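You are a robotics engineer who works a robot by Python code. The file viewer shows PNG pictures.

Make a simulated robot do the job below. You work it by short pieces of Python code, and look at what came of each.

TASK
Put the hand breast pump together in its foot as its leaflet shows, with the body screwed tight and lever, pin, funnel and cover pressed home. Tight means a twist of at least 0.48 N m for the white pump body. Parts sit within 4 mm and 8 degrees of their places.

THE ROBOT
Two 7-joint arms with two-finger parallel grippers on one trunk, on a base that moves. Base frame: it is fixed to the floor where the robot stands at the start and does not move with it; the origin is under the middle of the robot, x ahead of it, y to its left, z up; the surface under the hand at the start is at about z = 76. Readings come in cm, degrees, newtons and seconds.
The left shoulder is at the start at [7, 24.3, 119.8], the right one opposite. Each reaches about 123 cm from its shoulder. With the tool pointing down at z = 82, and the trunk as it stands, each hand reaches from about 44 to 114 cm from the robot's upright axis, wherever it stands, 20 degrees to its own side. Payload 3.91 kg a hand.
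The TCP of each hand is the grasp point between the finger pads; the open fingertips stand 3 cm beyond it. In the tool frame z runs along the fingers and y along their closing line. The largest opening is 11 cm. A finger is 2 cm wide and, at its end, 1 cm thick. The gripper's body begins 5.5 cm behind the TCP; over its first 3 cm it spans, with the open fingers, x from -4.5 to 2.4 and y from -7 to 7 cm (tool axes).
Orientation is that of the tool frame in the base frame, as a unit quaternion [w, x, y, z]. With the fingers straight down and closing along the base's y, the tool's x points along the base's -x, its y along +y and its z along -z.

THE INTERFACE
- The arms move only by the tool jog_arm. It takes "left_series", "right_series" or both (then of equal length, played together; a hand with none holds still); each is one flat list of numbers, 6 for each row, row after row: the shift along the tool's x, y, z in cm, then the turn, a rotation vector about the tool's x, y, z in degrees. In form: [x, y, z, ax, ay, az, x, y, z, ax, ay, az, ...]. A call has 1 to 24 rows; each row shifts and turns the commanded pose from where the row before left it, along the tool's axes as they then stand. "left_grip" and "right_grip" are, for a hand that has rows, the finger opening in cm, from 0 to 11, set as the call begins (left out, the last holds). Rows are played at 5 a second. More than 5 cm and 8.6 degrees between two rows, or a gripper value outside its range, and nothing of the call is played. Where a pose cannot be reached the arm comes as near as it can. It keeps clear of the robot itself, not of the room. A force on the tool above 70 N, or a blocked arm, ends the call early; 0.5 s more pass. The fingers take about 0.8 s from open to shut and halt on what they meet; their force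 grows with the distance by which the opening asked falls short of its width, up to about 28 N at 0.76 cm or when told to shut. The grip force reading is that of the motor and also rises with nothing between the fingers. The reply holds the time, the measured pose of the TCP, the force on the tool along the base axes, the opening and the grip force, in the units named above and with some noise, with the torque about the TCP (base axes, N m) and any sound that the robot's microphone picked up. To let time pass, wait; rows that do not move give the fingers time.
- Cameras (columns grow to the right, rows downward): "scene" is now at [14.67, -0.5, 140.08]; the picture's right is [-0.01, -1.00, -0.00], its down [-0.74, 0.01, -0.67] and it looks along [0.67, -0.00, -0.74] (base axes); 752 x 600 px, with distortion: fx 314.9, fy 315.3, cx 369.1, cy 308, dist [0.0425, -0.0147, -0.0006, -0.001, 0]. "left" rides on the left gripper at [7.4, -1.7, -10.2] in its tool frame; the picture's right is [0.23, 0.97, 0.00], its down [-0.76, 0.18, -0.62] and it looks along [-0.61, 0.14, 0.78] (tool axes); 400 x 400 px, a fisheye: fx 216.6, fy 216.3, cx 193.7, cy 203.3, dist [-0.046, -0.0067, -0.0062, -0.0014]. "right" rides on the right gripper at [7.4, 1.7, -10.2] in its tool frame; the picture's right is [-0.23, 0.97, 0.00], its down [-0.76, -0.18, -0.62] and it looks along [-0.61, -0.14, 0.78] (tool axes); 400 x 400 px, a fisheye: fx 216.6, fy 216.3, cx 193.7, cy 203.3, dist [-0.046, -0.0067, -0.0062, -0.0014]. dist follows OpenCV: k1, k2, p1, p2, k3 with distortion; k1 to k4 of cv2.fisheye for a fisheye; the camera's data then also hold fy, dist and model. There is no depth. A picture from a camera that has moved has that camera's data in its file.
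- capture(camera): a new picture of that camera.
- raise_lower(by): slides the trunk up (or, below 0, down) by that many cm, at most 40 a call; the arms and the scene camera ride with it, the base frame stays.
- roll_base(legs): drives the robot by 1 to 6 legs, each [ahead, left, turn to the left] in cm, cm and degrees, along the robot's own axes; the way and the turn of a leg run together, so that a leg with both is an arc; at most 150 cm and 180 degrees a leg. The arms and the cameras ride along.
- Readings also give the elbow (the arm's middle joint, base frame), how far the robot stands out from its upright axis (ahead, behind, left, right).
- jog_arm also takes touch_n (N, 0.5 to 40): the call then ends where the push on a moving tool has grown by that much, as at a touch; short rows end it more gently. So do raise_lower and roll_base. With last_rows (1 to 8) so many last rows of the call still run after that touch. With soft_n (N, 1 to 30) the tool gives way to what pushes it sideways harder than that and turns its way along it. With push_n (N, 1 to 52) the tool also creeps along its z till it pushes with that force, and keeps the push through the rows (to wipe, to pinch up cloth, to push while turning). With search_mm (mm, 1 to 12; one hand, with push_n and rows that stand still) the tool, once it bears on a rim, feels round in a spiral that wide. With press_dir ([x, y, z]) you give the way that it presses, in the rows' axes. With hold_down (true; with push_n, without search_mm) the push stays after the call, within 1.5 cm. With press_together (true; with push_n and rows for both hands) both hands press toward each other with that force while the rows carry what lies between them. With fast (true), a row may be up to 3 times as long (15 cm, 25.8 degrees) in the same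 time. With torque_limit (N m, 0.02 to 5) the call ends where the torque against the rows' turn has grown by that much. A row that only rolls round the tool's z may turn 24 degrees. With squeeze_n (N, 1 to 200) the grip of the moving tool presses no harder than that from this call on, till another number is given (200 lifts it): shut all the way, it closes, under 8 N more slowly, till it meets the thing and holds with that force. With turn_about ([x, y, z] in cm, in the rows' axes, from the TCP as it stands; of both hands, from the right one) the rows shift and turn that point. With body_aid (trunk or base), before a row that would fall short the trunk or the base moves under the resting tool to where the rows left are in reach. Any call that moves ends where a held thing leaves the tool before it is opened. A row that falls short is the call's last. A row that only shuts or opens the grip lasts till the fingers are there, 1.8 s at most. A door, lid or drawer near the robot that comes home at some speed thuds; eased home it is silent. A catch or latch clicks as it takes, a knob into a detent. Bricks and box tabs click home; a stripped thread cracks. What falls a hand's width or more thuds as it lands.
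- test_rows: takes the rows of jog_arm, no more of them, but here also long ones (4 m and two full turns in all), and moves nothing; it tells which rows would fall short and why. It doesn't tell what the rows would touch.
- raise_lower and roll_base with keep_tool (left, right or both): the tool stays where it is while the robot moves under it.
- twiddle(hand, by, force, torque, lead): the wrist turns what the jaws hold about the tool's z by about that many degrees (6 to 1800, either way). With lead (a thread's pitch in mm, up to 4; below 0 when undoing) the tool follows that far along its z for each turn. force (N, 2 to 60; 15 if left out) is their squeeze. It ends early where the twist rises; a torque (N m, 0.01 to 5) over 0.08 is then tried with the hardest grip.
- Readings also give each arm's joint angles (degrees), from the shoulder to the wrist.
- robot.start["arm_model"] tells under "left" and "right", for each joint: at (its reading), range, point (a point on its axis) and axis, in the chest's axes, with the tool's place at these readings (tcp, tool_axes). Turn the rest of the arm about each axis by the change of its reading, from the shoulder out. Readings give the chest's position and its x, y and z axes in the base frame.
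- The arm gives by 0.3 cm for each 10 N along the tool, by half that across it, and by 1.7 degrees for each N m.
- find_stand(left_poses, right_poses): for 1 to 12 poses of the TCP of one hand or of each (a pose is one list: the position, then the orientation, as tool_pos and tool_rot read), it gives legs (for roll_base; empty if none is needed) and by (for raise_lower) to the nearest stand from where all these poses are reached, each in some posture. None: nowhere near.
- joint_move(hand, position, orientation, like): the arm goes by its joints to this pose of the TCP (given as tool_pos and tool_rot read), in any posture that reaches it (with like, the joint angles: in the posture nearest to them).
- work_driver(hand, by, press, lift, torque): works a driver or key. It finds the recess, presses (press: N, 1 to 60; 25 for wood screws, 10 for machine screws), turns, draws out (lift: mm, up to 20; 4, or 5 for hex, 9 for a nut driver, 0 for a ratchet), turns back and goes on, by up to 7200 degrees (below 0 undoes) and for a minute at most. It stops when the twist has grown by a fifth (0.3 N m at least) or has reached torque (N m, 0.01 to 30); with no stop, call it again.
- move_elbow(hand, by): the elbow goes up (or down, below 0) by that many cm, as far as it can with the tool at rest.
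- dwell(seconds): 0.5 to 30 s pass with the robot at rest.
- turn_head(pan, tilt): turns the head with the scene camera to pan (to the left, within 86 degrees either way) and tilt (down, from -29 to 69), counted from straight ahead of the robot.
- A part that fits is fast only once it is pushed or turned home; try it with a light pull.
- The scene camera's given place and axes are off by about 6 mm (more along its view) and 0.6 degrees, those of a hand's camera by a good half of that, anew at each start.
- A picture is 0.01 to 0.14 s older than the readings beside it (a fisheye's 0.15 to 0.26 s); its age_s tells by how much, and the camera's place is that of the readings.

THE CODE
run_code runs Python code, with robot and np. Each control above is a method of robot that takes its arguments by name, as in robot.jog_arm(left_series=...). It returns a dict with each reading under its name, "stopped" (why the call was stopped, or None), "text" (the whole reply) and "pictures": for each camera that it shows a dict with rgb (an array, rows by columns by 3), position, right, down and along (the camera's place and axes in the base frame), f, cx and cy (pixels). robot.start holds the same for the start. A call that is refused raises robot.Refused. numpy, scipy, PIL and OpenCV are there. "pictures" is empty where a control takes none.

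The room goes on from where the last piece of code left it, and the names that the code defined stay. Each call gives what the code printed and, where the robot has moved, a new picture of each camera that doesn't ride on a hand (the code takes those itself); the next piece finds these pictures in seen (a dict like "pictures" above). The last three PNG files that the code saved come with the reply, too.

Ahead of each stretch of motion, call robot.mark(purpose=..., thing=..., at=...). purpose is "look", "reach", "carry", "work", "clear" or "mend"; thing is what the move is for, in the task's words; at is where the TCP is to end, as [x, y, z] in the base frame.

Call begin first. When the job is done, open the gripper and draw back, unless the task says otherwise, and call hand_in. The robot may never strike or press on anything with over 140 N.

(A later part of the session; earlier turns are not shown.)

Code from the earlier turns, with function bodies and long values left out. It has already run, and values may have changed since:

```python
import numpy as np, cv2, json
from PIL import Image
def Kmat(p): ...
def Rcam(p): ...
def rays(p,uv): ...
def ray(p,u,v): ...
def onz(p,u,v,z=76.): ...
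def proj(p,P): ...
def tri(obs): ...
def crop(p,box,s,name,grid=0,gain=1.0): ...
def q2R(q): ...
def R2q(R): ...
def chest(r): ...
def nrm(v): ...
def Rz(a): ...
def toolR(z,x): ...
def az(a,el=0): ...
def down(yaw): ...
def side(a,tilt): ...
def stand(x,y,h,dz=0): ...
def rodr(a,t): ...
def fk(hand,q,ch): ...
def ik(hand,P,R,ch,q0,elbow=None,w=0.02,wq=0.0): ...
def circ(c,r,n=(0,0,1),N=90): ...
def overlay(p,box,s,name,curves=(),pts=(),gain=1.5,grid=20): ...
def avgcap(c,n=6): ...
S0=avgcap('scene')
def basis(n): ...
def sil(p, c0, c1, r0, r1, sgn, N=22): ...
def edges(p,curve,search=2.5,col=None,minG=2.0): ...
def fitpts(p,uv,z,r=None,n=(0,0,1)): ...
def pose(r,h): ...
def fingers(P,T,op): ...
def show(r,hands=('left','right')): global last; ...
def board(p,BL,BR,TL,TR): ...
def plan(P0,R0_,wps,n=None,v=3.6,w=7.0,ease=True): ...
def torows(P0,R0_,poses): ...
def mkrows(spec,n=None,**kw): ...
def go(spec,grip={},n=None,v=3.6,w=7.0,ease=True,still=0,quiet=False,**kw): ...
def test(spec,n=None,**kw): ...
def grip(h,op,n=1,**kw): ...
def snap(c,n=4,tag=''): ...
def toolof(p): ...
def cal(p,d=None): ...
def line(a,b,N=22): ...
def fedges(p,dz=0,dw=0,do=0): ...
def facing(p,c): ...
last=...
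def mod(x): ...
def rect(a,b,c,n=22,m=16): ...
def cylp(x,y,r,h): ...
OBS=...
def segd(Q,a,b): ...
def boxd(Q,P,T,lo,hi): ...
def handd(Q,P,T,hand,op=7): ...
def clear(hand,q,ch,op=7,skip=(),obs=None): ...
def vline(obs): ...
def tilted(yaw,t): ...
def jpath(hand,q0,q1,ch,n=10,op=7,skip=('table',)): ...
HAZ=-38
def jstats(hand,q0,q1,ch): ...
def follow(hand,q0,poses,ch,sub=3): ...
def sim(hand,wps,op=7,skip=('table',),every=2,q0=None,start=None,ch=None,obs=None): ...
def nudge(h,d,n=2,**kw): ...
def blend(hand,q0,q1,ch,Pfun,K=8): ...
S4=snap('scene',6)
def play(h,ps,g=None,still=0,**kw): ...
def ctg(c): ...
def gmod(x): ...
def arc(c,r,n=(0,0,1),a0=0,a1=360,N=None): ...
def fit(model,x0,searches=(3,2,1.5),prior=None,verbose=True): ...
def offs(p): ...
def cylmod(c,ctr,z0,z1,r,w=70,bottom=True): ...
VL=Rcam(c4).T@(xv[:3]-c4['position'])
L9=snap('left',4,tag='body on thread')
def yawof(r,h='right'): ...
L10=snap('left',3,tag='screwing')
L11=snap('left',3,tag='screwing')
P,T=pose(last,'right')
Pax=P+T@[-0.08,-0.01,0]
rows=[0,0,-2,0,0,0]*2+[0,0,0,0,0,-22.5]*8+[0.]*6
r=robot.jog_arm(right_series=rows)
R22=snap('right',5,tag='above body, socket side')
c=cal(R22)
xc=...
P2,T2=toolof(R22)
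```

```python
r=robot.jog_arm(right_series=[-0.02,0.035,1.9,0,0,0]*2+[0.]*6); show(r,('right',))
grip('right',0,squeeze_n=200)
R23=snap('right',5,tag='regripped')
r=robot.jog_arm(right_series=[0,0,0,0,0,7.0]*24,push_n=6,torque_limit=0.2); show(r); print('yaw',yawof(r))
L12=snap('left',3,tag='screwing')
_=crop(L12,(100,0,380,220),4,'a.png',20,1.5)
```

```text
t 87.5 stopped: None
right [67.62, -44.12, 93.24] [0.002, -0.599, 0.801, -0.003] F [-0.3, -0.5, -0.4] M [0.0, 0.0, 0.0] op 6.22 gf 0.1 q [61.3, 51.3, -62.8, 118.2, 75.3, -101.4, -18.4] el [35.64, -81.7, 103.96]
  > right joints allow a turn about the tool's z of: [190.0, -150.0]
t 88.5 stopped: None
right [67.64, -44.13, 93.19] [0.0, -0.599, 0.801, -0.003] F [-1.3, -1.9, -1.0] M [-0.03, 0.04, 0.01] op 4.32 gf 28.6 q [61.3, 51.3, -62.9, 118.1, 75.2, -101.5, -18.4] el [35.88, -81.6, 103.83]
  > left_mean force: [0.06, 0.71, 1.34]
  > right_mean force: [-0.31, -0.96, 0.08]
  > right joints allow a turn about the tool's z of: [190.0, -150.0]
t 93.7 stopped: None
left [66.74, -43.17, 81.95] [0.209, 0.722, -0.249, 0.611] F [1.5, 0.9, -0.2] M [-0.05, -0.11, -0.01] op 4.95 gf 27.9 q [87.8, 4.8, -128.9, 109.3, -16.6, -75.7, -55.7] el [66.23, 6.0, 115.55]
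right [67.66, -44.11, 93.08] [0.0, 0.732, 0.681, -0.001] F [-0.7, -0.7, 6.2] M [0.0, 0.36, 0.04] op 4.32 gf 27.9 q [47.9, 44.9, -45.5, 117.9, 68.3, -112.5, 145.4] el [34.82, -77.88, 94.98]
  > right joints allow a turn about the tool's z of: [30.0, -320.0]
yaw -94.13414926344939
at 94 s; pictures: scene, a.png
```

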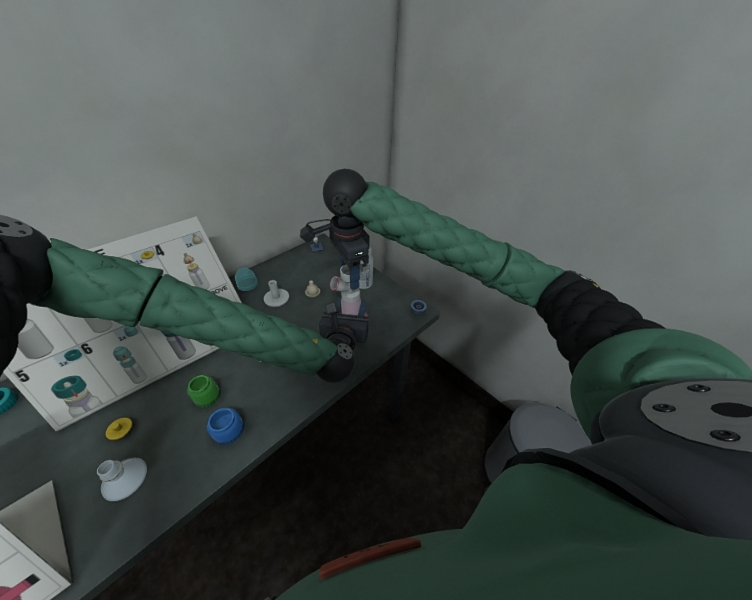

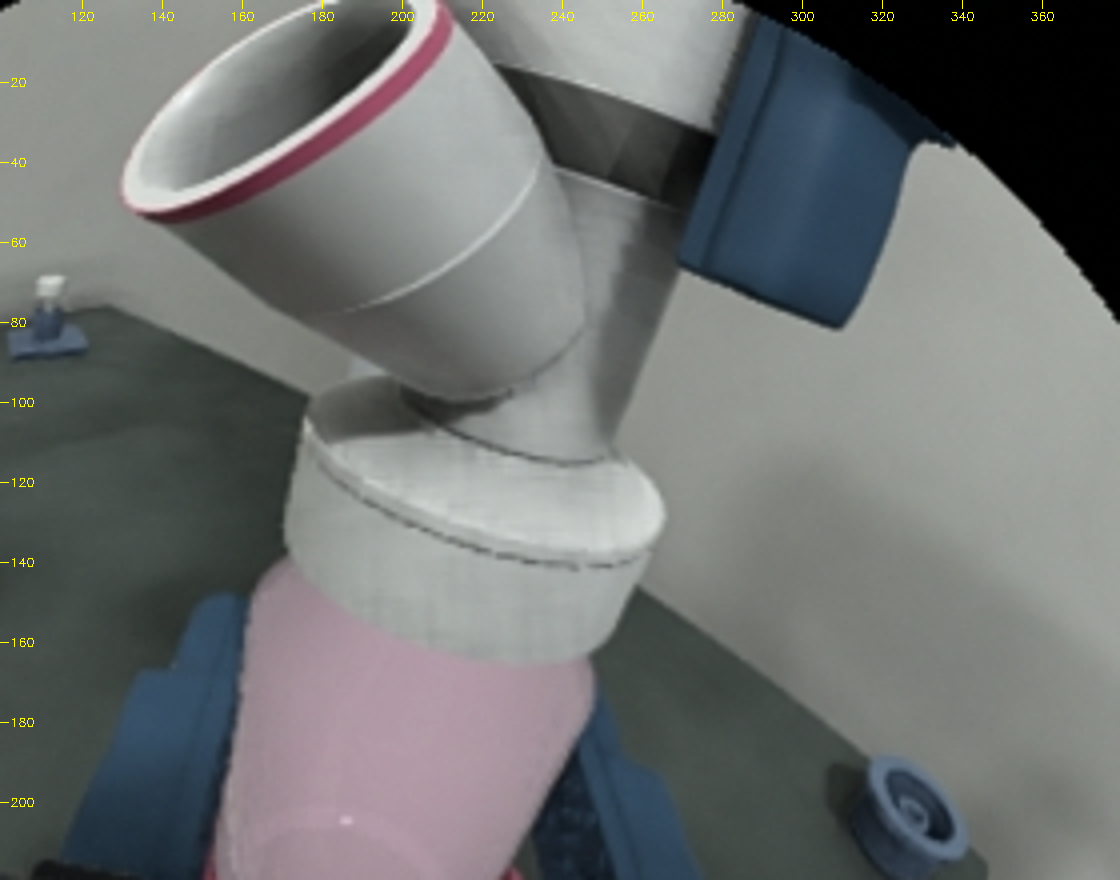

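```python
def collar(p):
    c=cal(p); vv=c['position']+Rcam(c)@VL
    x=fit(lambda x:cylmod(c,x[:2],x[2],x[2]+1.2,2.34,w=60),[vv[0],vv[1],vv[2]-0.95],searches=(5,2,1.2),verbose=False); return (x-vv).round(2)
print([collar(p).tolist() for p in (L9,L10,L11,L12)])
grip('right',6.2)
rows=[0,0,-2,0,0,0]*2+[0,0,0,0,0,-22.5]*8+[0,0,2,0,0,0]*2+[0.]*6
r=robot.jog_arm(right_series=rows); show(r,('right',)); print('yaw',yawof(r))
grip('right',0,squeeze_n=200)
r=robot.jog_arm(right_series=[0,0,0,0,0,7.0]*24,push_n=6,torque_limit=0.2); show(r); print('yaw',yawof(r))
L13=snap('left',3,tag='screwing'); print(collar(L13))
_=crop(L13,(100,0,380,220),4,'a.png',20,1.5)
```

```text
[[-0.11, 0.06, -0.76], [-0.11, 0.05, -0.93], [-0.11, 0.06, -1.01], [-0.1, 0.05, -1.17]]
t 95.2 stopped: None
right [67.62, -44.35, 93.13] [-0.002, 0.733, 0.681, 0.001] F [-0.4, 0.3, -0.5] M [-0.03, 0.02, 0.02] op 6.24 gf 0.0 q [47.9, 45.0, -45.3, 117.9, 68.6, -112.4, 145.3] el [34.68, -77.94, 95.22]
  > left_mean force: [0.15, -0.8, 1.42]
  > right_mean force: [0.43, 0.83, 0.54]
  > right joints allow a turn about the tool's z of: [30.0, -320.0]
t 98.1 stopped: None
right [67.61, -43.94, 93.04] [0.002, -0.681, 0.732, -0.002] F [-0.5, 0.1, 0.5] M [0.02, 0.02, 0.0] op 6.24 gf 0.1 q [63.1, 51.8, -65.4, 118.1, 76.0, -99.8, -30.2] el [35.49, -82.06, 104.94]
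  > right joints allow a turn about the tool's z of: [210.0, -140.0]
yaw 85.86582662454465
t 99.2 stopped: None
right [67.64, -43.96, 93.08] [0.001, -0.681, 0.732, -0.002] F [-0.9, -1.1, 2.8] M [-0.1, 0.01, 0.02] op 4.32 gf 27.6 q [63.1, 51.8, -65.4, 118.0, 76.1, -99.9, -30.3] el [35.77, -82.24, 104.73]
  > left_mean force: [0.36, -0.1, 1.01]
  > right_mean force: [-0.47, -1.04, 1.02]
  > right joints allow a turn about the tool's z of: [210.0, -140.0]
t 104.4 stopped: None
left [66.72, -43.12, 81.95] [0.21, 0.722, -0.249, 0.611] F [0.6, 2.1, -0.5] M [-0.05, -0.01, -0.02] op 4.95 gf 28.2 q [87.8, 4.9, -128.8, 109.5, -16.6, -75.7, -55.7] el [65.97, 5.81, 115.66]
right [67.55, -44.1, 92.84] [0.001, 0.657, 0.754, -0.001] F [-1.7, -1.7, 4.1] M [-0.04, 0.34, 0.09] op 4.32 gf 28.4 q [50.3, 46.5, -49.0, 117.9, 69.8, -110.1, 134.2] el [34.64, -78.58, 96.83]
  > right joints allow a turn about the tool's z of: [40.0, -310.0]
yaw -82.13469697052483
[-0.1   0.04 -0.91]
at 104 s; pictures: scene, a.png
```

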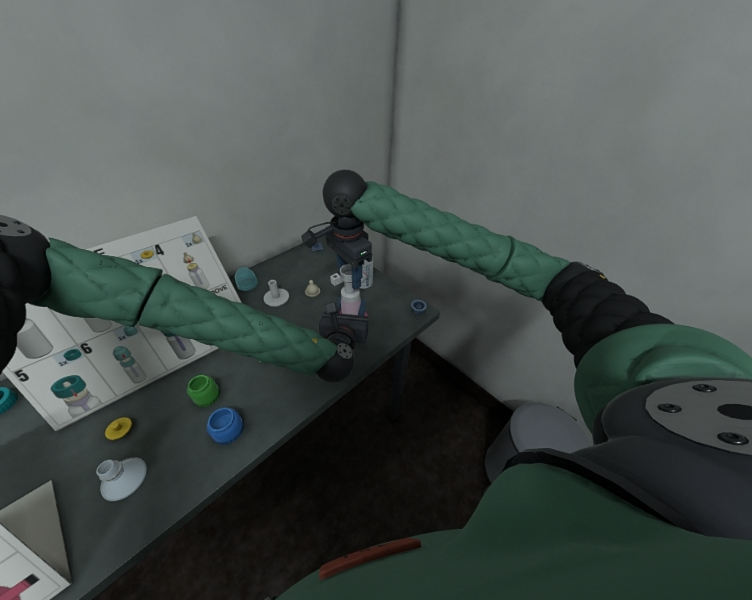

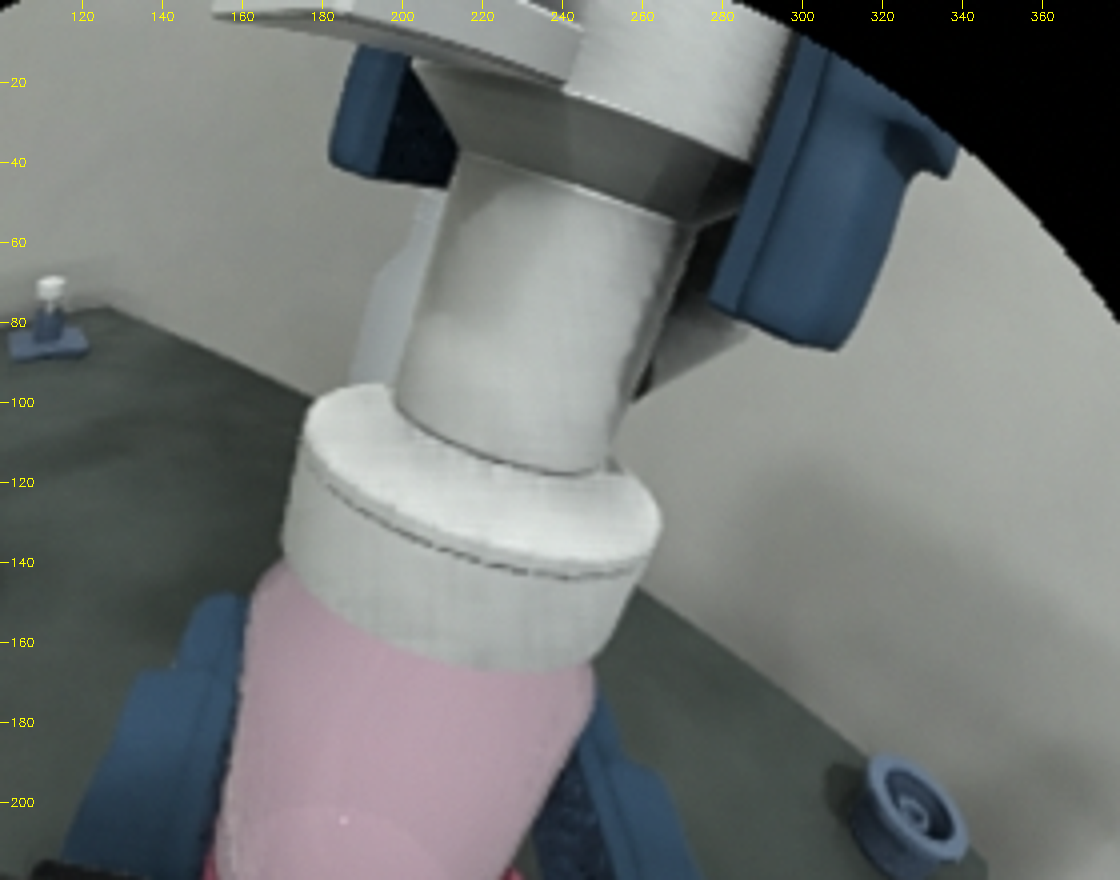

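```python
def collar(p,z0=-1.3):
    c=cal(p); vv=c['position']+Rcam(c)@VL
    x=fit(lambda x:cylmod(c,x[:2],x[2],x[2]+1.2,2.34,w=60),[vv[0]-0.1,vv[1]+0.05,vv[2]+z0],searches=(3,2,1.2),verbose=False); return (x-vv).round(2)
print(collar(L13))
r=robot.jog_arm(right_series=[0,0,0,0,0,3.0]*10+[0.]*12,push_n=6,torque_limit=0.4); show(r); print('yaw',yawof(r))
L14=snap('left',3,tag='screwing'); print(collar(L14))
```

```text
[-0.1   0.04 -1.3 ]
t 107.0 stopped: None
left [66.79, -43.27, 81.87] [0.212, 0.722, -0.247, 0.61] F [1.1, 2.8, 0.2] M [-0.29, -0.07, -0.02] op 4.95 gf 27.8 q [87.8, 5.0, -128.8, 109.4, -16.7, -75.7, -55.5] el [66.09, 6.08, 115.2]
right [67.74, -44.03, 92.81] [0.001, 0.83, 0.558, -0.003] F [-3.0, -2.7, 4.8] M [0.11, 0.37, 0.02] op 4.32 gf 27.8 q [47.6, 44.6, -45.2, 117.8, 67.8, -112.9, 163.2] el [34.96, -77.68, 94.31]
  > left_mean force: [1.45, 2.87, 0.63]
  > right_mean force: [-2.38, -2.64, 5.19]
  > right joints allow a turn about the tool's z of: [10.0, -340.0]
yaw -112.17468019483121
[-0.1   0.04 -1.33]
at 107 s; pictures: scene
```

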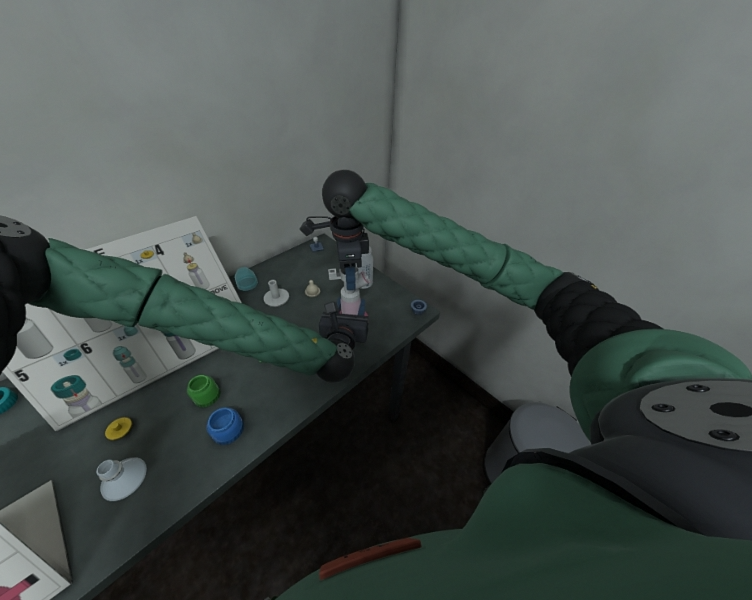

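```python
grip('right',6.2)
rows=[0,0,-2,0,0,0]*2+[0,0,0,0,0,-22.5]*8+[0,0,2,0,0,0]*2+[0.]*6
r=robot.jog_arm(right_series=rows); show(r,('right',)); print('yaw',yawof(r))
grip('right',0,squeeze_n=200)
r=robot.jog_arm(right_series=[0,0,0,0,0,6.5]*24,push_n=6,torque_limit=0.2); show(r); print('yaw',yawof(r))
L15=snap('left',3,tag='screwing'); print(collar(L15,-1.38))
_=crop(L15,(100,0,380,220),4,'a.png',20,1.5)
```

```text
t 108.0 stopped: None
right [67.7, -44.0, 92.86] [0.001, 0.83, 0.557, 0.0] F [-0.4, -0.3, -0.5] M [0.01, -0.03, -0.03] op 6.22 gf 0.0 q [47.5, 44.7, -45.2, 118.1, 67.7, -112.7, 163.3] el [34.93, -77.89, 94.48]
  > left_mean force: [1.16, 1.01, 1.35]
  > right_mean force: [-0.31, -0.64, -0.34]
  > right joints allow a turn about the tool's z of: [10.0, -340.0]
t 110.8 stopped: None
right [67.82, -44.0, 92.58] [0.0, -0.557, 0.831, 0.0] F [0.0, 0.1, -0.5] M [0.0, -0.03, -0.02] op 6.22 gf 0.1 q [62.8, 51.8, -65.2, 117.8, 76.1, -99.9, -12.4] el [35.8, -82.01, 104.59]
  > right joints allow a turn about the tool's z of: [190.0, -160.0]
yaw 67.66605739489917
t 111.9 stopped: None
right [67.69, -44.09, 92.74] [0.002, -0.557, 0.83, -0.003] F [0.6, -0.7, 2.6] M [-0.1, -0.03, 0.01] op 4.33 gf 27.7 q [62.9, 51.8, -65.2, 118.1, 75.6, -100.0, -12.3] el [35.83, -81.89, 104.47]
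  > left_mean force: [0.47, 0.25, 1.38]
  > right_mean force: [-0.37, -0.28, 0.62]
  > right joints allow a turn about the tool's z of: [190.0, -160.0]
t 114.2 stopped: stopped in row 8 (right hand): the torque grew by the amount asked; the commanded pose is now the measured one
left [66.73, -43.34, 81.94] [0.209, 0.723, -0.25, 0.609] F [0.2, 0.5, -0.4] M [0.02, 0.0, 0.08] op 4.95 gf 27.7 q [88.2, 5.0, -128.7, 109.7, -16.1, -75.6, -56.0] el [66.15, 6.19, 115.29]
right [67.88, -44.11, 92.55] [0.001, -0.218, 0.976, -0.003] F [-0.8, 0.4, 0.7] M [0.01, -0.07, -0.1] op 4.33 gf 28.2 q [60.0, 50.9, -61.5, 117.9, 74.7, -102.3, 29.6] el [35.73, -81.55, 102.67]
  > right joints allow a turn about the tool's z of: [140.0, -200.0]
  > stopped in row 8 (right hand): the torque grew by the amount asked; the commanded pose is now the measured one
yaw 25.18201728362002
[-0.08  0.04 -1.33]
at 114 s; pictures: scene, a.png
```

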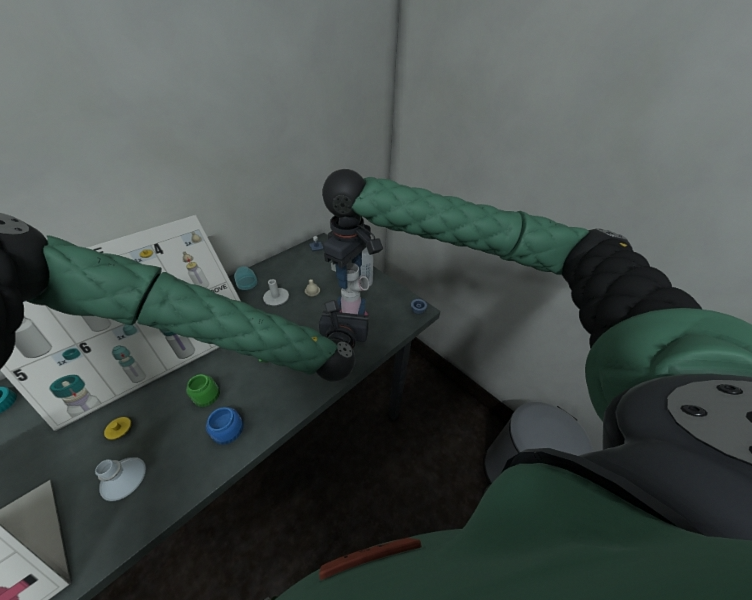

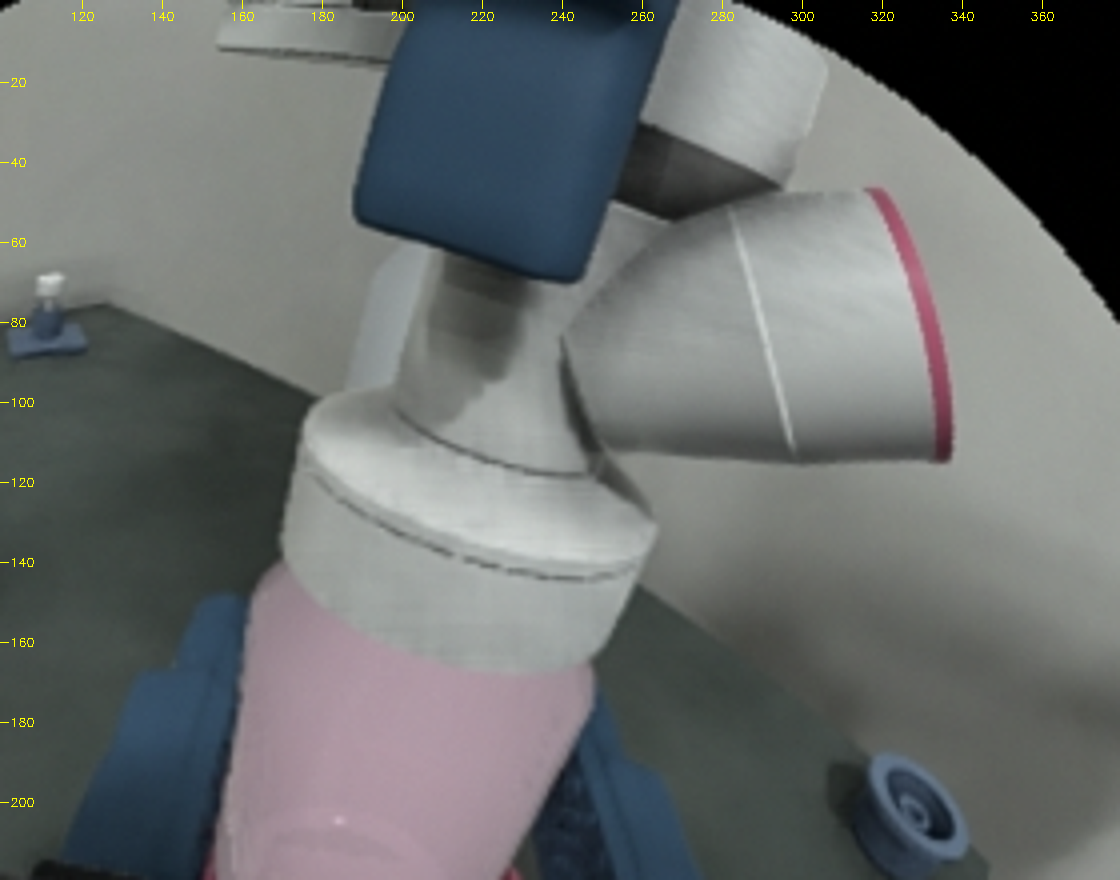

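```python
step=4.0; prev=last['right_wrist_torque'][2]; y0=yawof(last)
for i in range(10):
    r=robot.jog_arm(right_series=[0,0,0,0,0,step/2]*2+[0.]*6,torque_limit=0.75); last=r
    m=r['right_wrist_torque'][2]; print(i,'step',step,'yaw %.1f'%yawof(r),'Mz right',m,'left',r['left_wrist_torque'][2],r['right_wrist_force'],r['stopped'],[l for l in r['text'].split('\n') if 'sound' in l or 'hear' in l or 'click' in l])
    if m>=0.62 or r['stopped']: break
    k=max((m-prev)/step,0.01); prev=m
    step=float(np.clip((0.68-m)/k,1.0,8.0))
```

```text
0 step 4.0 yaw 21.7 Mz right 0.21 left -0.22 [1.9, -2.9, 1.9] None []
1 step 6.064516129032259 yaw 15.9 Mz right 0.29 left -0.26 [0.4, -2.5, 2.8] None []
2 step 8.0 yaw 7.9 Mz right 0.37 left -0.37 [-0.7, -2.3, 2.8] None []
3 step 8.0 yaw 0.3 Mz right 0.52 left -0.53 [-1.7, -1.3, 3.0] None []
4 step 8.0 yaw -7.3 Mz right 0.65 left -0.63 [-1.2, -1.3, 2.4] None []
at 118 s; pictures: scene
```

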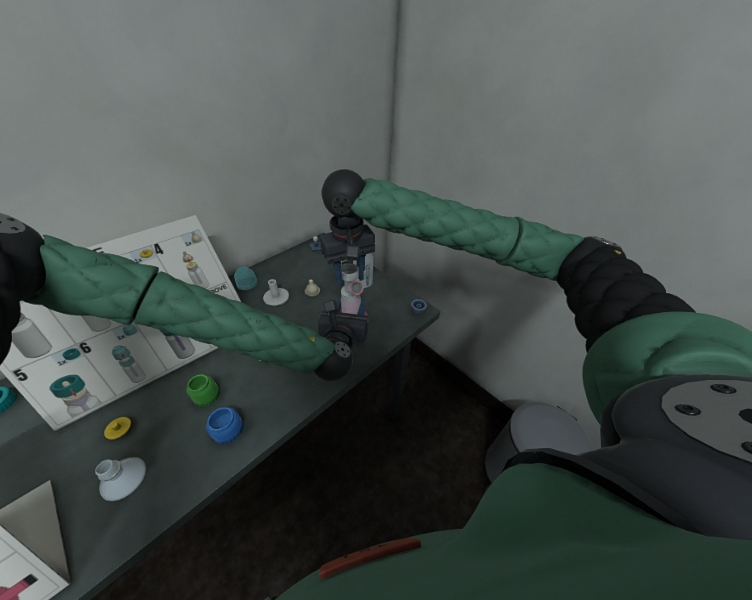

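```python
R24=snap('right',6,tag='tight'); L16=snap('left',6,tag='tight'); print(collar(L16,-1.38))
def axisL(p):
    c=cal(p); return c['position']+Rcam(c)@VL+[-0.1,0.045,0]
SV=[(L12,85.87,-1.17),(L15,205.2,-1.33),(L16,172.7,-1.36)]
def sock(x,o,psi):
    rho,h,al,r,dl=x[:5]; n=az(psi+dl,al); return o+rho*az(psi+dl)+[0,0,h],n
xs0=[4.2,5.6,35,1.6,1.0]
im=[]
for p,psi,zc in SV:
    o=axisL(p)+[0,0,zc]; cc,n=sock(xs0,o,psi)
    im.append(overlay(cal(p),(110,0,370,170),3,None,[arc(cc,1.6,n),arc(o,2.34)],gain=1.4))
P,T=toolof(R24); o=np.array([P[0],P[1],84.88]); cc,n=sock(xs0,o,172.7)
im.append(overlay(cal(R24),(70,70,330,240),3,None,[arc(cc,1.6,n),arc(o+[0,0,8.6],2.2)],gain=1.4))
Image.fromarray(np.vstack([np.hstack(im[:2]),np.hstack(im[2:])])).save('a.png')
```

```text
[-0.09  0.04 -1.35]
at 118 s; pictures: a.png
```

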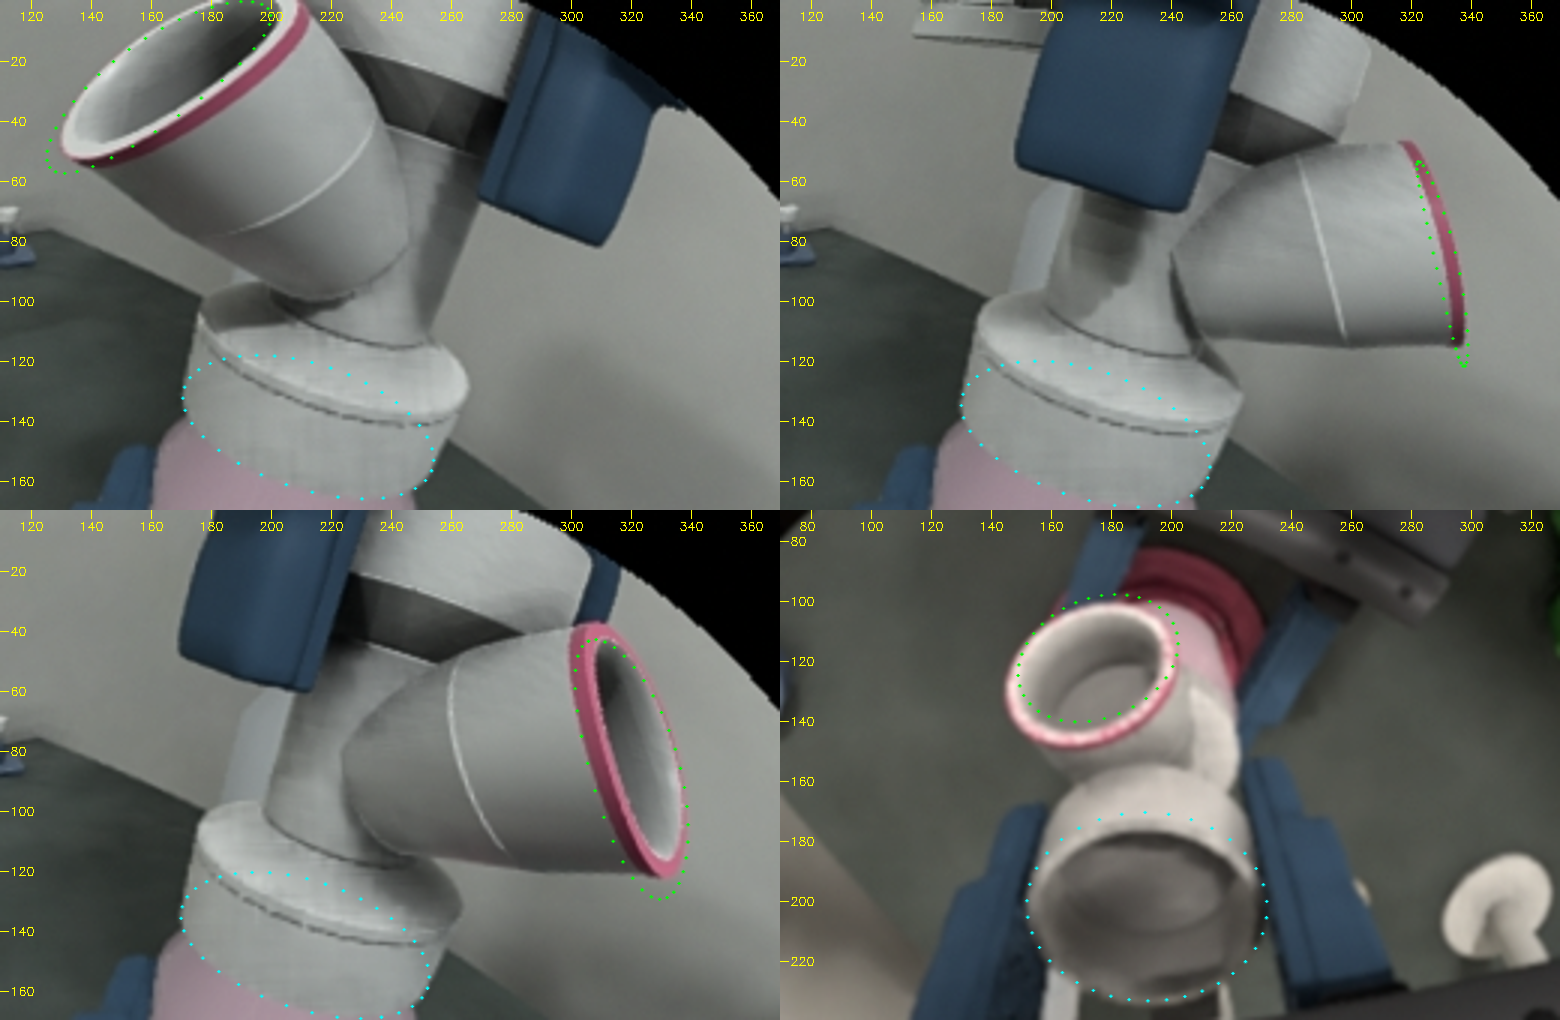

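```python
def farc(c,ctr,r,n,w0,w1):
    # arc measured from the side that faces the camera
    a_,b_=basis(n); v=c['position']-ctr; t=np.degrees(np.arctan2(v@b_,v@a_)); return arc(ctr,r,n,t+w0,t+w1)
def smod(x):
    o=[]
    for k,(p,psi,zc) in enumerate(SV):
        c=cal(p); cc,n=sock(x,axisL(p)+[0,0,zc],psi+x[8+k])
        if k>0: o+=[(c,sil(c,cc-0.45*n,cc-1.7*n,x[3],x[3],s)) for s in (1,-1)]
        o+=[(c,farc(c,cc-x[5]*n,x[3]+0.02,n,-55,55),[1,-1,-0.3])]
        if k==2: o+=[(c,farc(c,cc,x[3]+0.02,n,100,260),[1,-1,-0.3]),(c,farc(c,cc,x[6],n,-70,70))]
    c=cal(R24); P,T=toolof(R24); cc,n=sock(x,np.array([P[0]+x[11],P[1]+x[12],axisL(L16)[2]-1.36+x[7]]),172.7+x[10])
    o+=[(c,arc(cc,x[6],n),[1,-1,-0.3])]
    o+=[(c,arc([P[0]+x[11],P[1]+x[12],axisL(L16)[2]-1.36+x[7]+x[13]],1.95,a0=-7+120,a1=-7+240))]
    return o
xs=fit(smod,[4.05,5.9,35,1.58,0.5,0.25,1.3,0,0,0,0,0,0,8.5],searches=(4,2.5,1.5,1.2),prior=lambda x:np.r_[x[7]/0.03,x[8:11]/0.3,x[11:13]/0.02])
print('rho,h,alpha,r,dpsi,band,bore',xs[:7].round(2))
im=[overlay(cal(p),box,3,None,[m[1] for m in smod(xs) if m[0]['rgb'] is p['rgb']],gain=1.4) for p,box in ((L12,(110,0,370,170)),(L15,(110,0,370,170)),(L16,(110,0,370,170)),(R24,(70,70,330,240)))]
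Image.fromarray(np.vstack([np.hstack(im[:2]),np.hstack(im[2:])])).save('a.png')
# funnel from the still views so far
crop(S4,(85,445,160,510),14,'b.png',5,1.3)
crop(S0,(300,335,345,380),20,'c.png',5,1.3);
```

```text
fit [ 4.08  5.86 35.17  1.6   2.11  0.12  1.55  0.01 -0.44  0.06  0.36  0.01 -0.01  8.79] rms 0.44 n [22, 20, 22, 3, 22, 22, 22, 32, 25, 44, 24]
rho,h,alpha,r,dpsi,band,bore [ 4.08  5.86 35.17  1.6   2.11  0.12  1.55]
at 118 s; pictures: a.png, b.png, c.png
```

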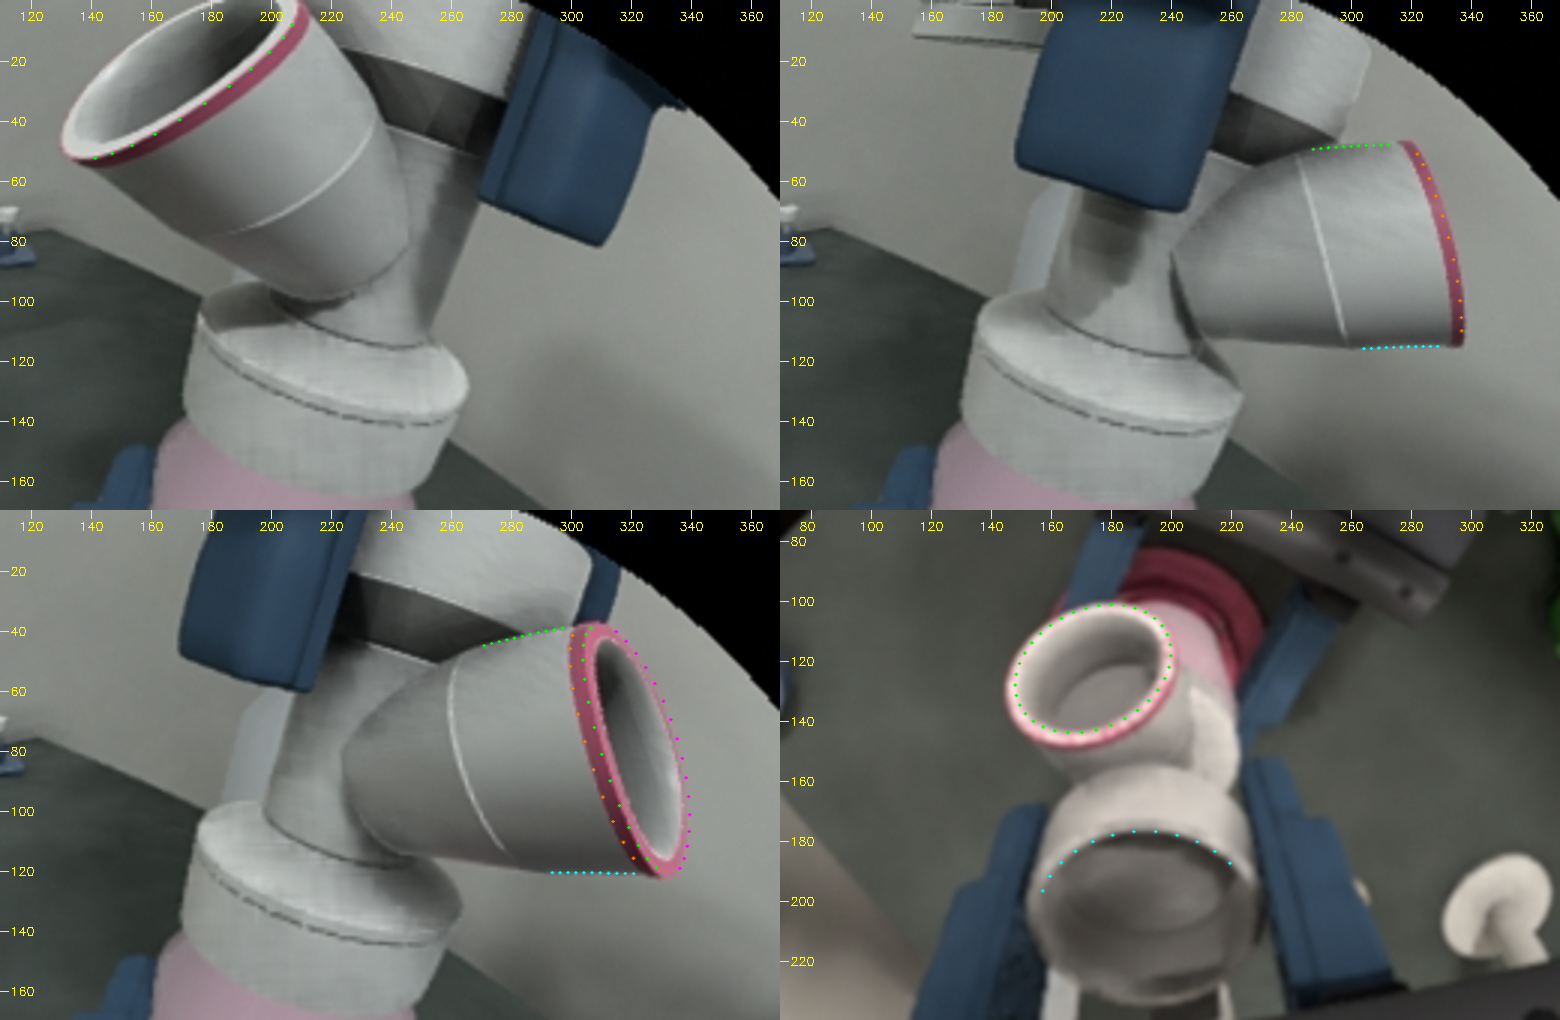

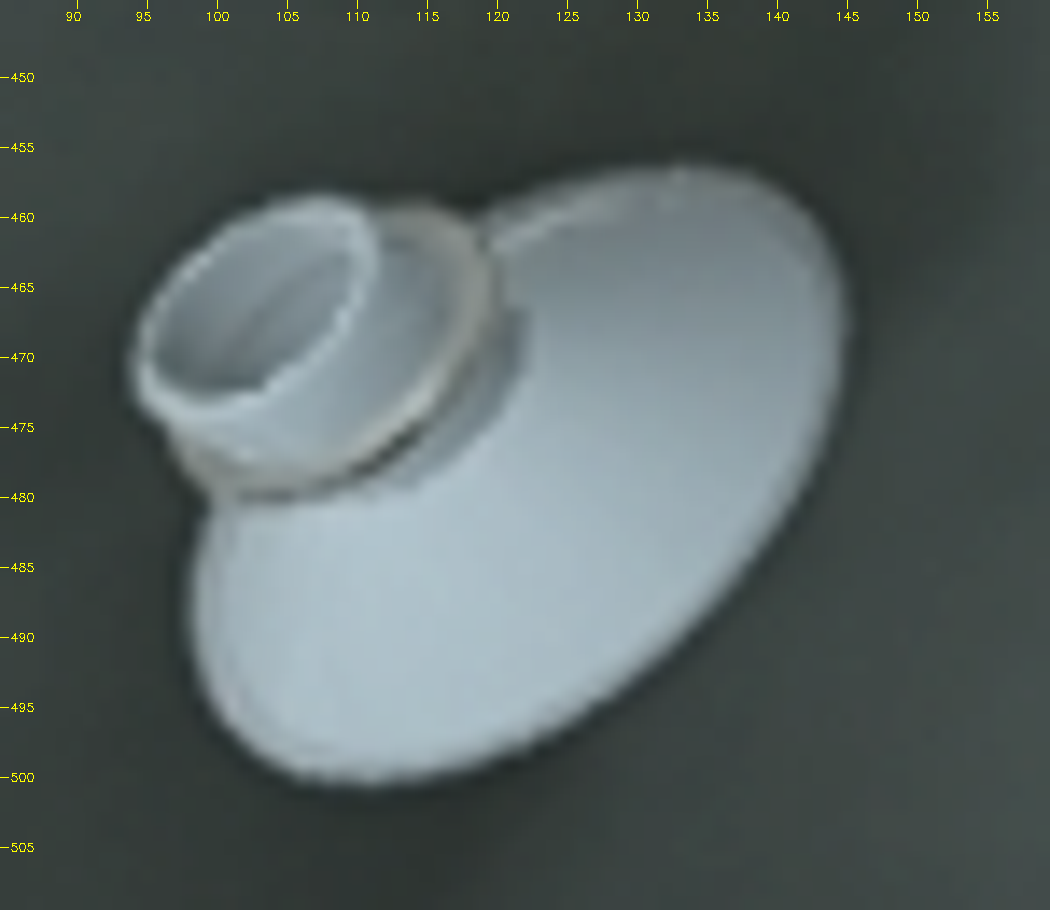

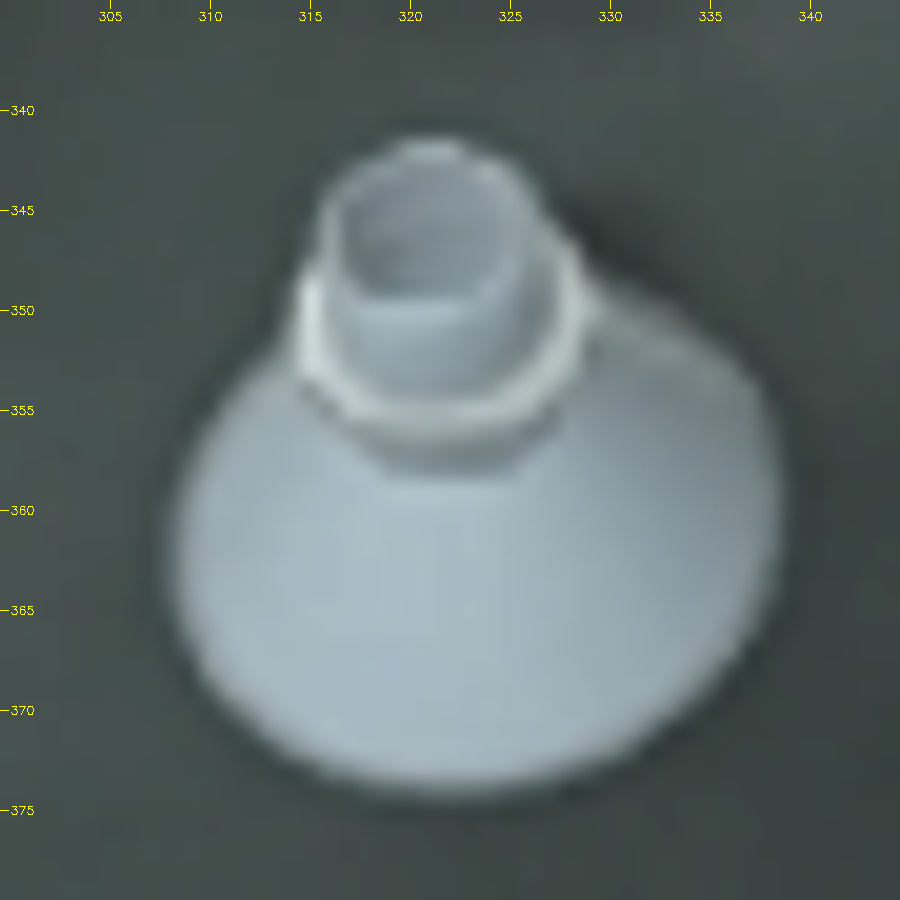

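```python
AX=np.array([67.8,-44.1,0.]); ZC=84.88
OBS['pump']=np.vstack([cylp(67.8,-44.1,2.6,9),circ([67.8,-44.1,92],2.2,N=12),circ([67.8,-44.1,89],1.4,N=12)]); OBS.pop('bottle',None)
def rep(n,P,R,ch,q0,ezs,op=3):
    for ez in ezs:
        q,ep,er,pts=ik('left',P,R,ch,q0,ez)
        print('  ',n,q.round(0),round(ep,1),round(er,1),'el',pts[3].round(0),clear('left',q,ch,op,skip=())[:3])
for dz in (0,20):
  ch=stand(2.94,-13.81,-5.9,dz)
  for psi in (175,160):
    print('dz',dz,'psi',psi); s=az(psi); m=az(psi,35); E=AX+4.08*s+[0,0,ZC+5.86]; w=az(psi+90)
    Rc=toolR(-m,[0,0,1]); rep('cover',E+7.5*m,Rc,ch,[90,10,-120,120,0,-80,-60],(118+dz*.6,132+dz*.6))
    ph=np.radians(15); n=-m; Rf=toolR(np.cos(ph)*w-np.sin(ph)*n,n); rep('funnel',E+0.3*m-2*Rf[:,2],Rf,ch,[90,10,-120,110,-10,-30,-150],(112+dz*.6,126+dz*.6))
    for xs_,lab in (([0,0,1],'lever cam up'),([0,0,-1],'lever cam down')):
        hd=nrm(-s*0.4+[0,0,-0.9]); Rl=toolR(w,hd*(-xs_[2])); rep(lab,AX-7*s+[0,0,91.5]-2.5*w,Rl,ch,[90,10,-120,110,-10,-30,-60 if xs_[2]>0 else 120],(120+dz*.6,))
```

```text
dz 0 psi 175
   cover [  89.    0. -105.  117.   34. -104.  -62.] 0.0 0.0 el [ 66.   1. 118.] [(5.6, 'pump', 'hand'), (16.4, 'table', 'hand'), (16.8, 'pumpleaf', 'upper')]
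   cover [ 105.   -6. -117.  117.   46.  -92.  -48.] 0.0 0.0 el [ 63.  -5. 132.] [(5.6, 'pump', 'hand'), (16.4, 'table', 'hand'), (18.6, 'clearbottle', 'hand')]
   funnel [  75.   24. -103.   98. -162.  -33. -170.] 1.4 15.3 el [ 63.  23. 105.] [(-3.6, 'pumpleaf', 'upper'), (0.0, 'pump', 'hand'), (3.7, 'spider', 'hand')]
   funnel [  75.   24. -103.   98. -162.  -33. -170.] 1.4 15.3 el [ 63.  23. 105.] [(-3.6, 'pumpleaf', 'upper'), (0.0, 'pump', 'hand'), (3.7, 'spider', 'hand')]
   lever cam up [  82.   22. -110.   92.   44.   27. -170.] 0.0 0.0 el [ 64.  21. 111.] [(1.6, 'pumpleaf', 'upper'), (1.8, 'pump', 'hand'), (3.4, 'ventleaf', 'hand')]
   lever cam down [  93.   17. -126.   92.   67.   38.   -4.] 0.0 0.0 el [ 66.  16. 120.] [(1.8, 'pump', 'hand'), (2.6, 'whitestem', 'hand'), (3.4, 'ventleaf', 'hand')]
dz 0 psi 160
   cover [  89.    8. -106.  123.   27.  -92.  -72.] 0.0 0.0 el [ 66.   8. 118.] [(5.6, 'pump', 'hand'), (12.7, 'pumpleaf', 'upper'), (16.4, 'table', 'hand')]
   cover [ 105.    1. -118.  123.   35.  -83.  -57.] 0.0 0.0 el [ 64.   2. 132.] [(5.6, 'pump', 'hand'), (16.4, 'table', 'hand'), (17.1, 'spider', 'hand')]
   funnel [  79.   20. -108.   90. -162.  -51. -170.] 1.1 11.7 el [ 64.  19. 108.] [(-0.4, 'pumpleaf', 'upper'), (0.0, 'pump', 'hand'), (2.1, 'ventleaf', 'hand')]
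   funnel [  79.   20. -108.   90. -162.  -51. -170.] 1.1 11.7 el [ 64.  19. 108.] [(-0.4, 'pumpleaf', 'upper'), (0.0, 'pump', 'hand'), (2.2, 'ventleaf', 'hand')]
   lever cam up [  93.   12. -127.   83.   46.   49. -164.] 0.0 0.0 el [ 66.  12. 120.] [(-0.1, 'ventleaf', 'hand'), (1.9, 'pump', 'hand'), (3.7, 'whitestem', 'hand')]
   lever cam down [  93.   12. -127.   83.   46.   49.   16.] 0.0 0.0 el [ 66.  12. 120.] [(-0.1, 'ventleaf', 'hand'), (0.3, 'whitestem', 'hand'), (1.9, 'pump', 'hand')]
dz 20 psi 175
   cover [  82.   -5. -123.  107.   25.  -95.  -51.] 0.0 0.0 el [ 64.  -4. 130.] [(5.6, 'pump', 'hand'), (16.4, 'table', 'hand'), (18.6, 'clearbottle', 'hand')]
   cover [  98.  -18. -137.  107.   40.  -83.  -32.] 0.0 0.0 el [ 60. -15. 144.] [(5.6, 'pump', 'hand'), (16.4, 'table', 'hand'), (18.6, 'clearbottle', 'hand')]
   funnel [  65.   16. -110.   79. -162.  -46. -170.] 2.1 24.8 el [ 61.  16. 116.] [(0.0, 'pump', 'hand'), (4.3, 'spider', 'hand'), (4.6, 'table', 'hand')]
   funnel [  65.   16. -110.   79. -162.  -46. -170.] 2.1 24.8 el [ 61.  16. 116.] [(0.0, 'pump', 'hand'), (4.4, 'spider', 'hand'), (4.6, 'table', 'hand')]
   lever cam up [  85.    3. -145.   75. -102.  -57.  -10.] 0.0 0.0 el [ 66.   4. 132.] [(1.8, 'pump', 'hand'), (3.4, 'ventleaf', 'hand'), (4.8, 'spider', 'hand')]
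   lever cam down [  85.    3. -145.   75. -102.  -57.  170.] 0.0 0.0 el [ 66.   4. 132.] [(1.8, 'pump', 'hand'), (2.6, 'whitestem', 'hand'), (3.4, 'ventleaf', 'hand')]
dz 20 psi 160
   cover [  82.    2. -124.  112.   15.  -85.  -60.] 0.0 0.0 el [ 65.   3. 130.] [(5.6, 'pump', 'hand'), (16.4, 'table', 'hand'), (17.1, 'spider', 'hand')]
   cover [  98.  -11. -138.  112.   25.  -77.  -39.] 0.0 0.0 el [ 63.  -9. 144.] [(5.6, 'pump', 'hand'), (16.4, 'table', 'hand'), (17.1, 'spider', 'hand')]
   funnel [  68.   12. -115.   70. -162.  -64. -170.] 1.8 20.9 el [ 62.  12. 118.] [(0.0, 'pump', 'hand'), (1.6, 'ventleaf', 'hand'), (3.4, 'table', 'hand')]
   funnel [  68.   12. -115.   70. -162.  -64. -170.] 1.8 20.9 el [ 62.  12. 118.] [(0.0, 'pump', 'hand'), (1.6, 'ventleaf', 'hand'), (3.4, 'table', 'hand')]
   lever cam up [  83.   -1. -145.   65. -120.  -64.    5.] 0.0 0.0 el [ 65.   1. 130.] [(-0.1, 'ventleaf', 'hand'), (1.9, 'pump', 'hand'), (3.7, 'whitestem', 'hand')]
   lever cam down [  83.   -1. -145.   65.   60.   64.    5.] 0.0 0.0 el [ 65.   1. 130.] [(-0.1, 'ventleaf', 'hand'), (0.3, 'whitestem', 'hand'), (1.9, 'pump', 'hand')]
at 118 s; pictures: none, as the robot has not moved
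```

```python
robot.mark(purpose='clear',thing='pink bottle',at=[60.5,-38.3,86])
r=grip('left',8.0); show(r,('right',))
robot.mark(purpose='work',thing='white pump body (turn it to face the lever hand)',at=[67.8,-44.1,92.7])
Pl,Tl=pose(last,'left')
lp=plan(Pl,Tl,[(Pl-5*Tl[:,2]+[0,0,0.3],Tl),(np.array([59.3,-37.4,88.5]),side(HAZ,6))],n=8)
_=sim('left',[lp[3],lp[-1]],op=8,skip=(),every=3)
r=robot.jog_arm(right_series=sum([[0,0,0,0,0,-a_] for a_ in (3,6,8,8.5,8.5,8.5,6,3)],[])+[0.]*12,left_series=torows(Pl,Tl,lp)+[0.]*12,torque_limit=0.3); show(r); print(yawof(r))
R25=snap('right',5,tag='turned')
robot.mark(purpose='clear',thing='white pump body',at=[67.8,-44.1,99])
grip('right',6.2)
P,T=pose(last,'right')
go({'right':[(P+[0,0,6.5],down(40))]},v=3,still=4)
R26=snap('right',6,tag='above empty cup'); L17=snap('left',6,tag='pump from side')
Image.fromarray(np.hstack([crop(R26,(110,50,290,250),4,None,10,1.4),crop(L17,(100,20,320,220),4,None,20,1.4)])).save('a.png')
```

```text
t 118.7 stopped: None
left [66.73, -43.22, 81.96] [0.213, 0.72, -0.252, 0.61] F [0.5, 0.2, -0.8] M [0.01, 0.0, 0.01] op 8.03 gf 0.1 q [88.1, 5.1, -128.8, 109.7, -16.8, -75.4, -55.6] el [66.44, 6.04, 115.74]
  > left_mean force: [1.16, 0.38, -0.54]
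  > right_mean force: [-1.34, -0.96, 1.95]
  > left joints allow a turn about the tool's z of: [140.0, -290.0]
t 118.7 stopped: None
right [67.77, -44.07, 92.78] [0.0, 0.075, 0.997, -0.003] F [-0.7, -0.7, 1.3] M [-0.2, 0.1, -0.03] op 4.32 gf 27.7 q [57.6, 49.9, -58.4, 117.7, 73.5, -104.2, 62.7] el [35.69, -80.94, 101.38]
  > left_mean force: [1.16, 0.38, -0.54]
  > right_mean force: [-1.34, -0.96, 1.95]
  > left joints allow a turn about the tool's z of: [140.0, -290.0]
   0 [ 66. -42.  82.] [  88.    6. -129.  110.  -17.  -76.  -56.] err 0.0 el [ 66.   6. 115.] [(1.4, 'pump', 'hand'), (2.4, 'table', 'hand')]
   3 [ 60. -38.  87.] [  90.    9. -129.  122.  -19.  -85.  -58.] err 0.0 el [ 66.   9. 117.] [(5.8, 'spider', 'hand'), (5.9, 'pump', 'hand')]
   4 [ 59. -37.  88.] [  91.    9. -129.  123.  -18.  -86.  -58.] err 0.0 el [ 66.  10. 118.] [(6.7, 'pump', 'hand'), (6.7, 'spider', 'hand')]
t 121.0 stopped: None
left [59.31, -37.47, 88.53] [0.215, 0.706, -0.241, 0.631] F [0.6, -0.1, 0.4] M [0.01, 0.0, -0.02] op 8.03 gf 0.0 q [88.5, 10.9, -126.0, 124.5, -19.5, -85.7, -62.1] el [66.4, 11.58, 116.06]
right [67.7, -44.13, 92.64] [0.002, -0.365, 0.931, -0.004] F [-0.2, -0.7, 3.8] M [-0.06, -0.07, -0.02] op 4.32 gf 27.9 q [60.9, 51.2, -62.9, 118.0, 74.8, -101.3, 12.1] el [35.54, -81.95, 103.43]
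  > left_mean force: [0.08, 0.11, 0.22]
  > right_mean force: [0.15, -0.39, 2.32]
  > left joints allow a turn about the tool's z of: [140.0, -310.0]
  > right joints allow a turn about the tool's z of: [160.0, -180.0]
42.81568506804918
t 121.8 stopped: None
right [67.85, -44.18, 92.75] [0.001, -0.366, 0.931, -0.003] F [-0.4, 0.6, -0.3] M [0.02, -0.01, 0.01] op 6.24 gf 0.0 q [60.9, 51.3, -62.8, 118.0, 74.9, -101.3, 12.0] el [35.54, -81.95, 103.43]
  > left_mean force: [0.23, 0.07, 0.21]
  > right_mean force: [0.15, -0.34, 0.82]
  > right joints allow a turn about the tool's z of: [160.0, -180.0]
t 123.5 stopped: None
right [67.75, -44.19, 98.94] [-0.001, -0.342, 0.94, 0.001] F [0.6, 0.2, 1.1] M [-0.03, 0.02, 0.02] op 6.24 gf 0.0 q [67.9, 51.8, -63.7, 118.4, 81.6, -103.7, 16.6] el [36.99, -82.24, 107.46]
  > left_mean force: [0.06, -0.1, 0.12]
  > right_mean force: [-0.32, 0.34, 0.27]
  > right joints allow a turn about the tool's z of: [160.0, -180.0]
at 124 s; pictures: scene, a.png
```

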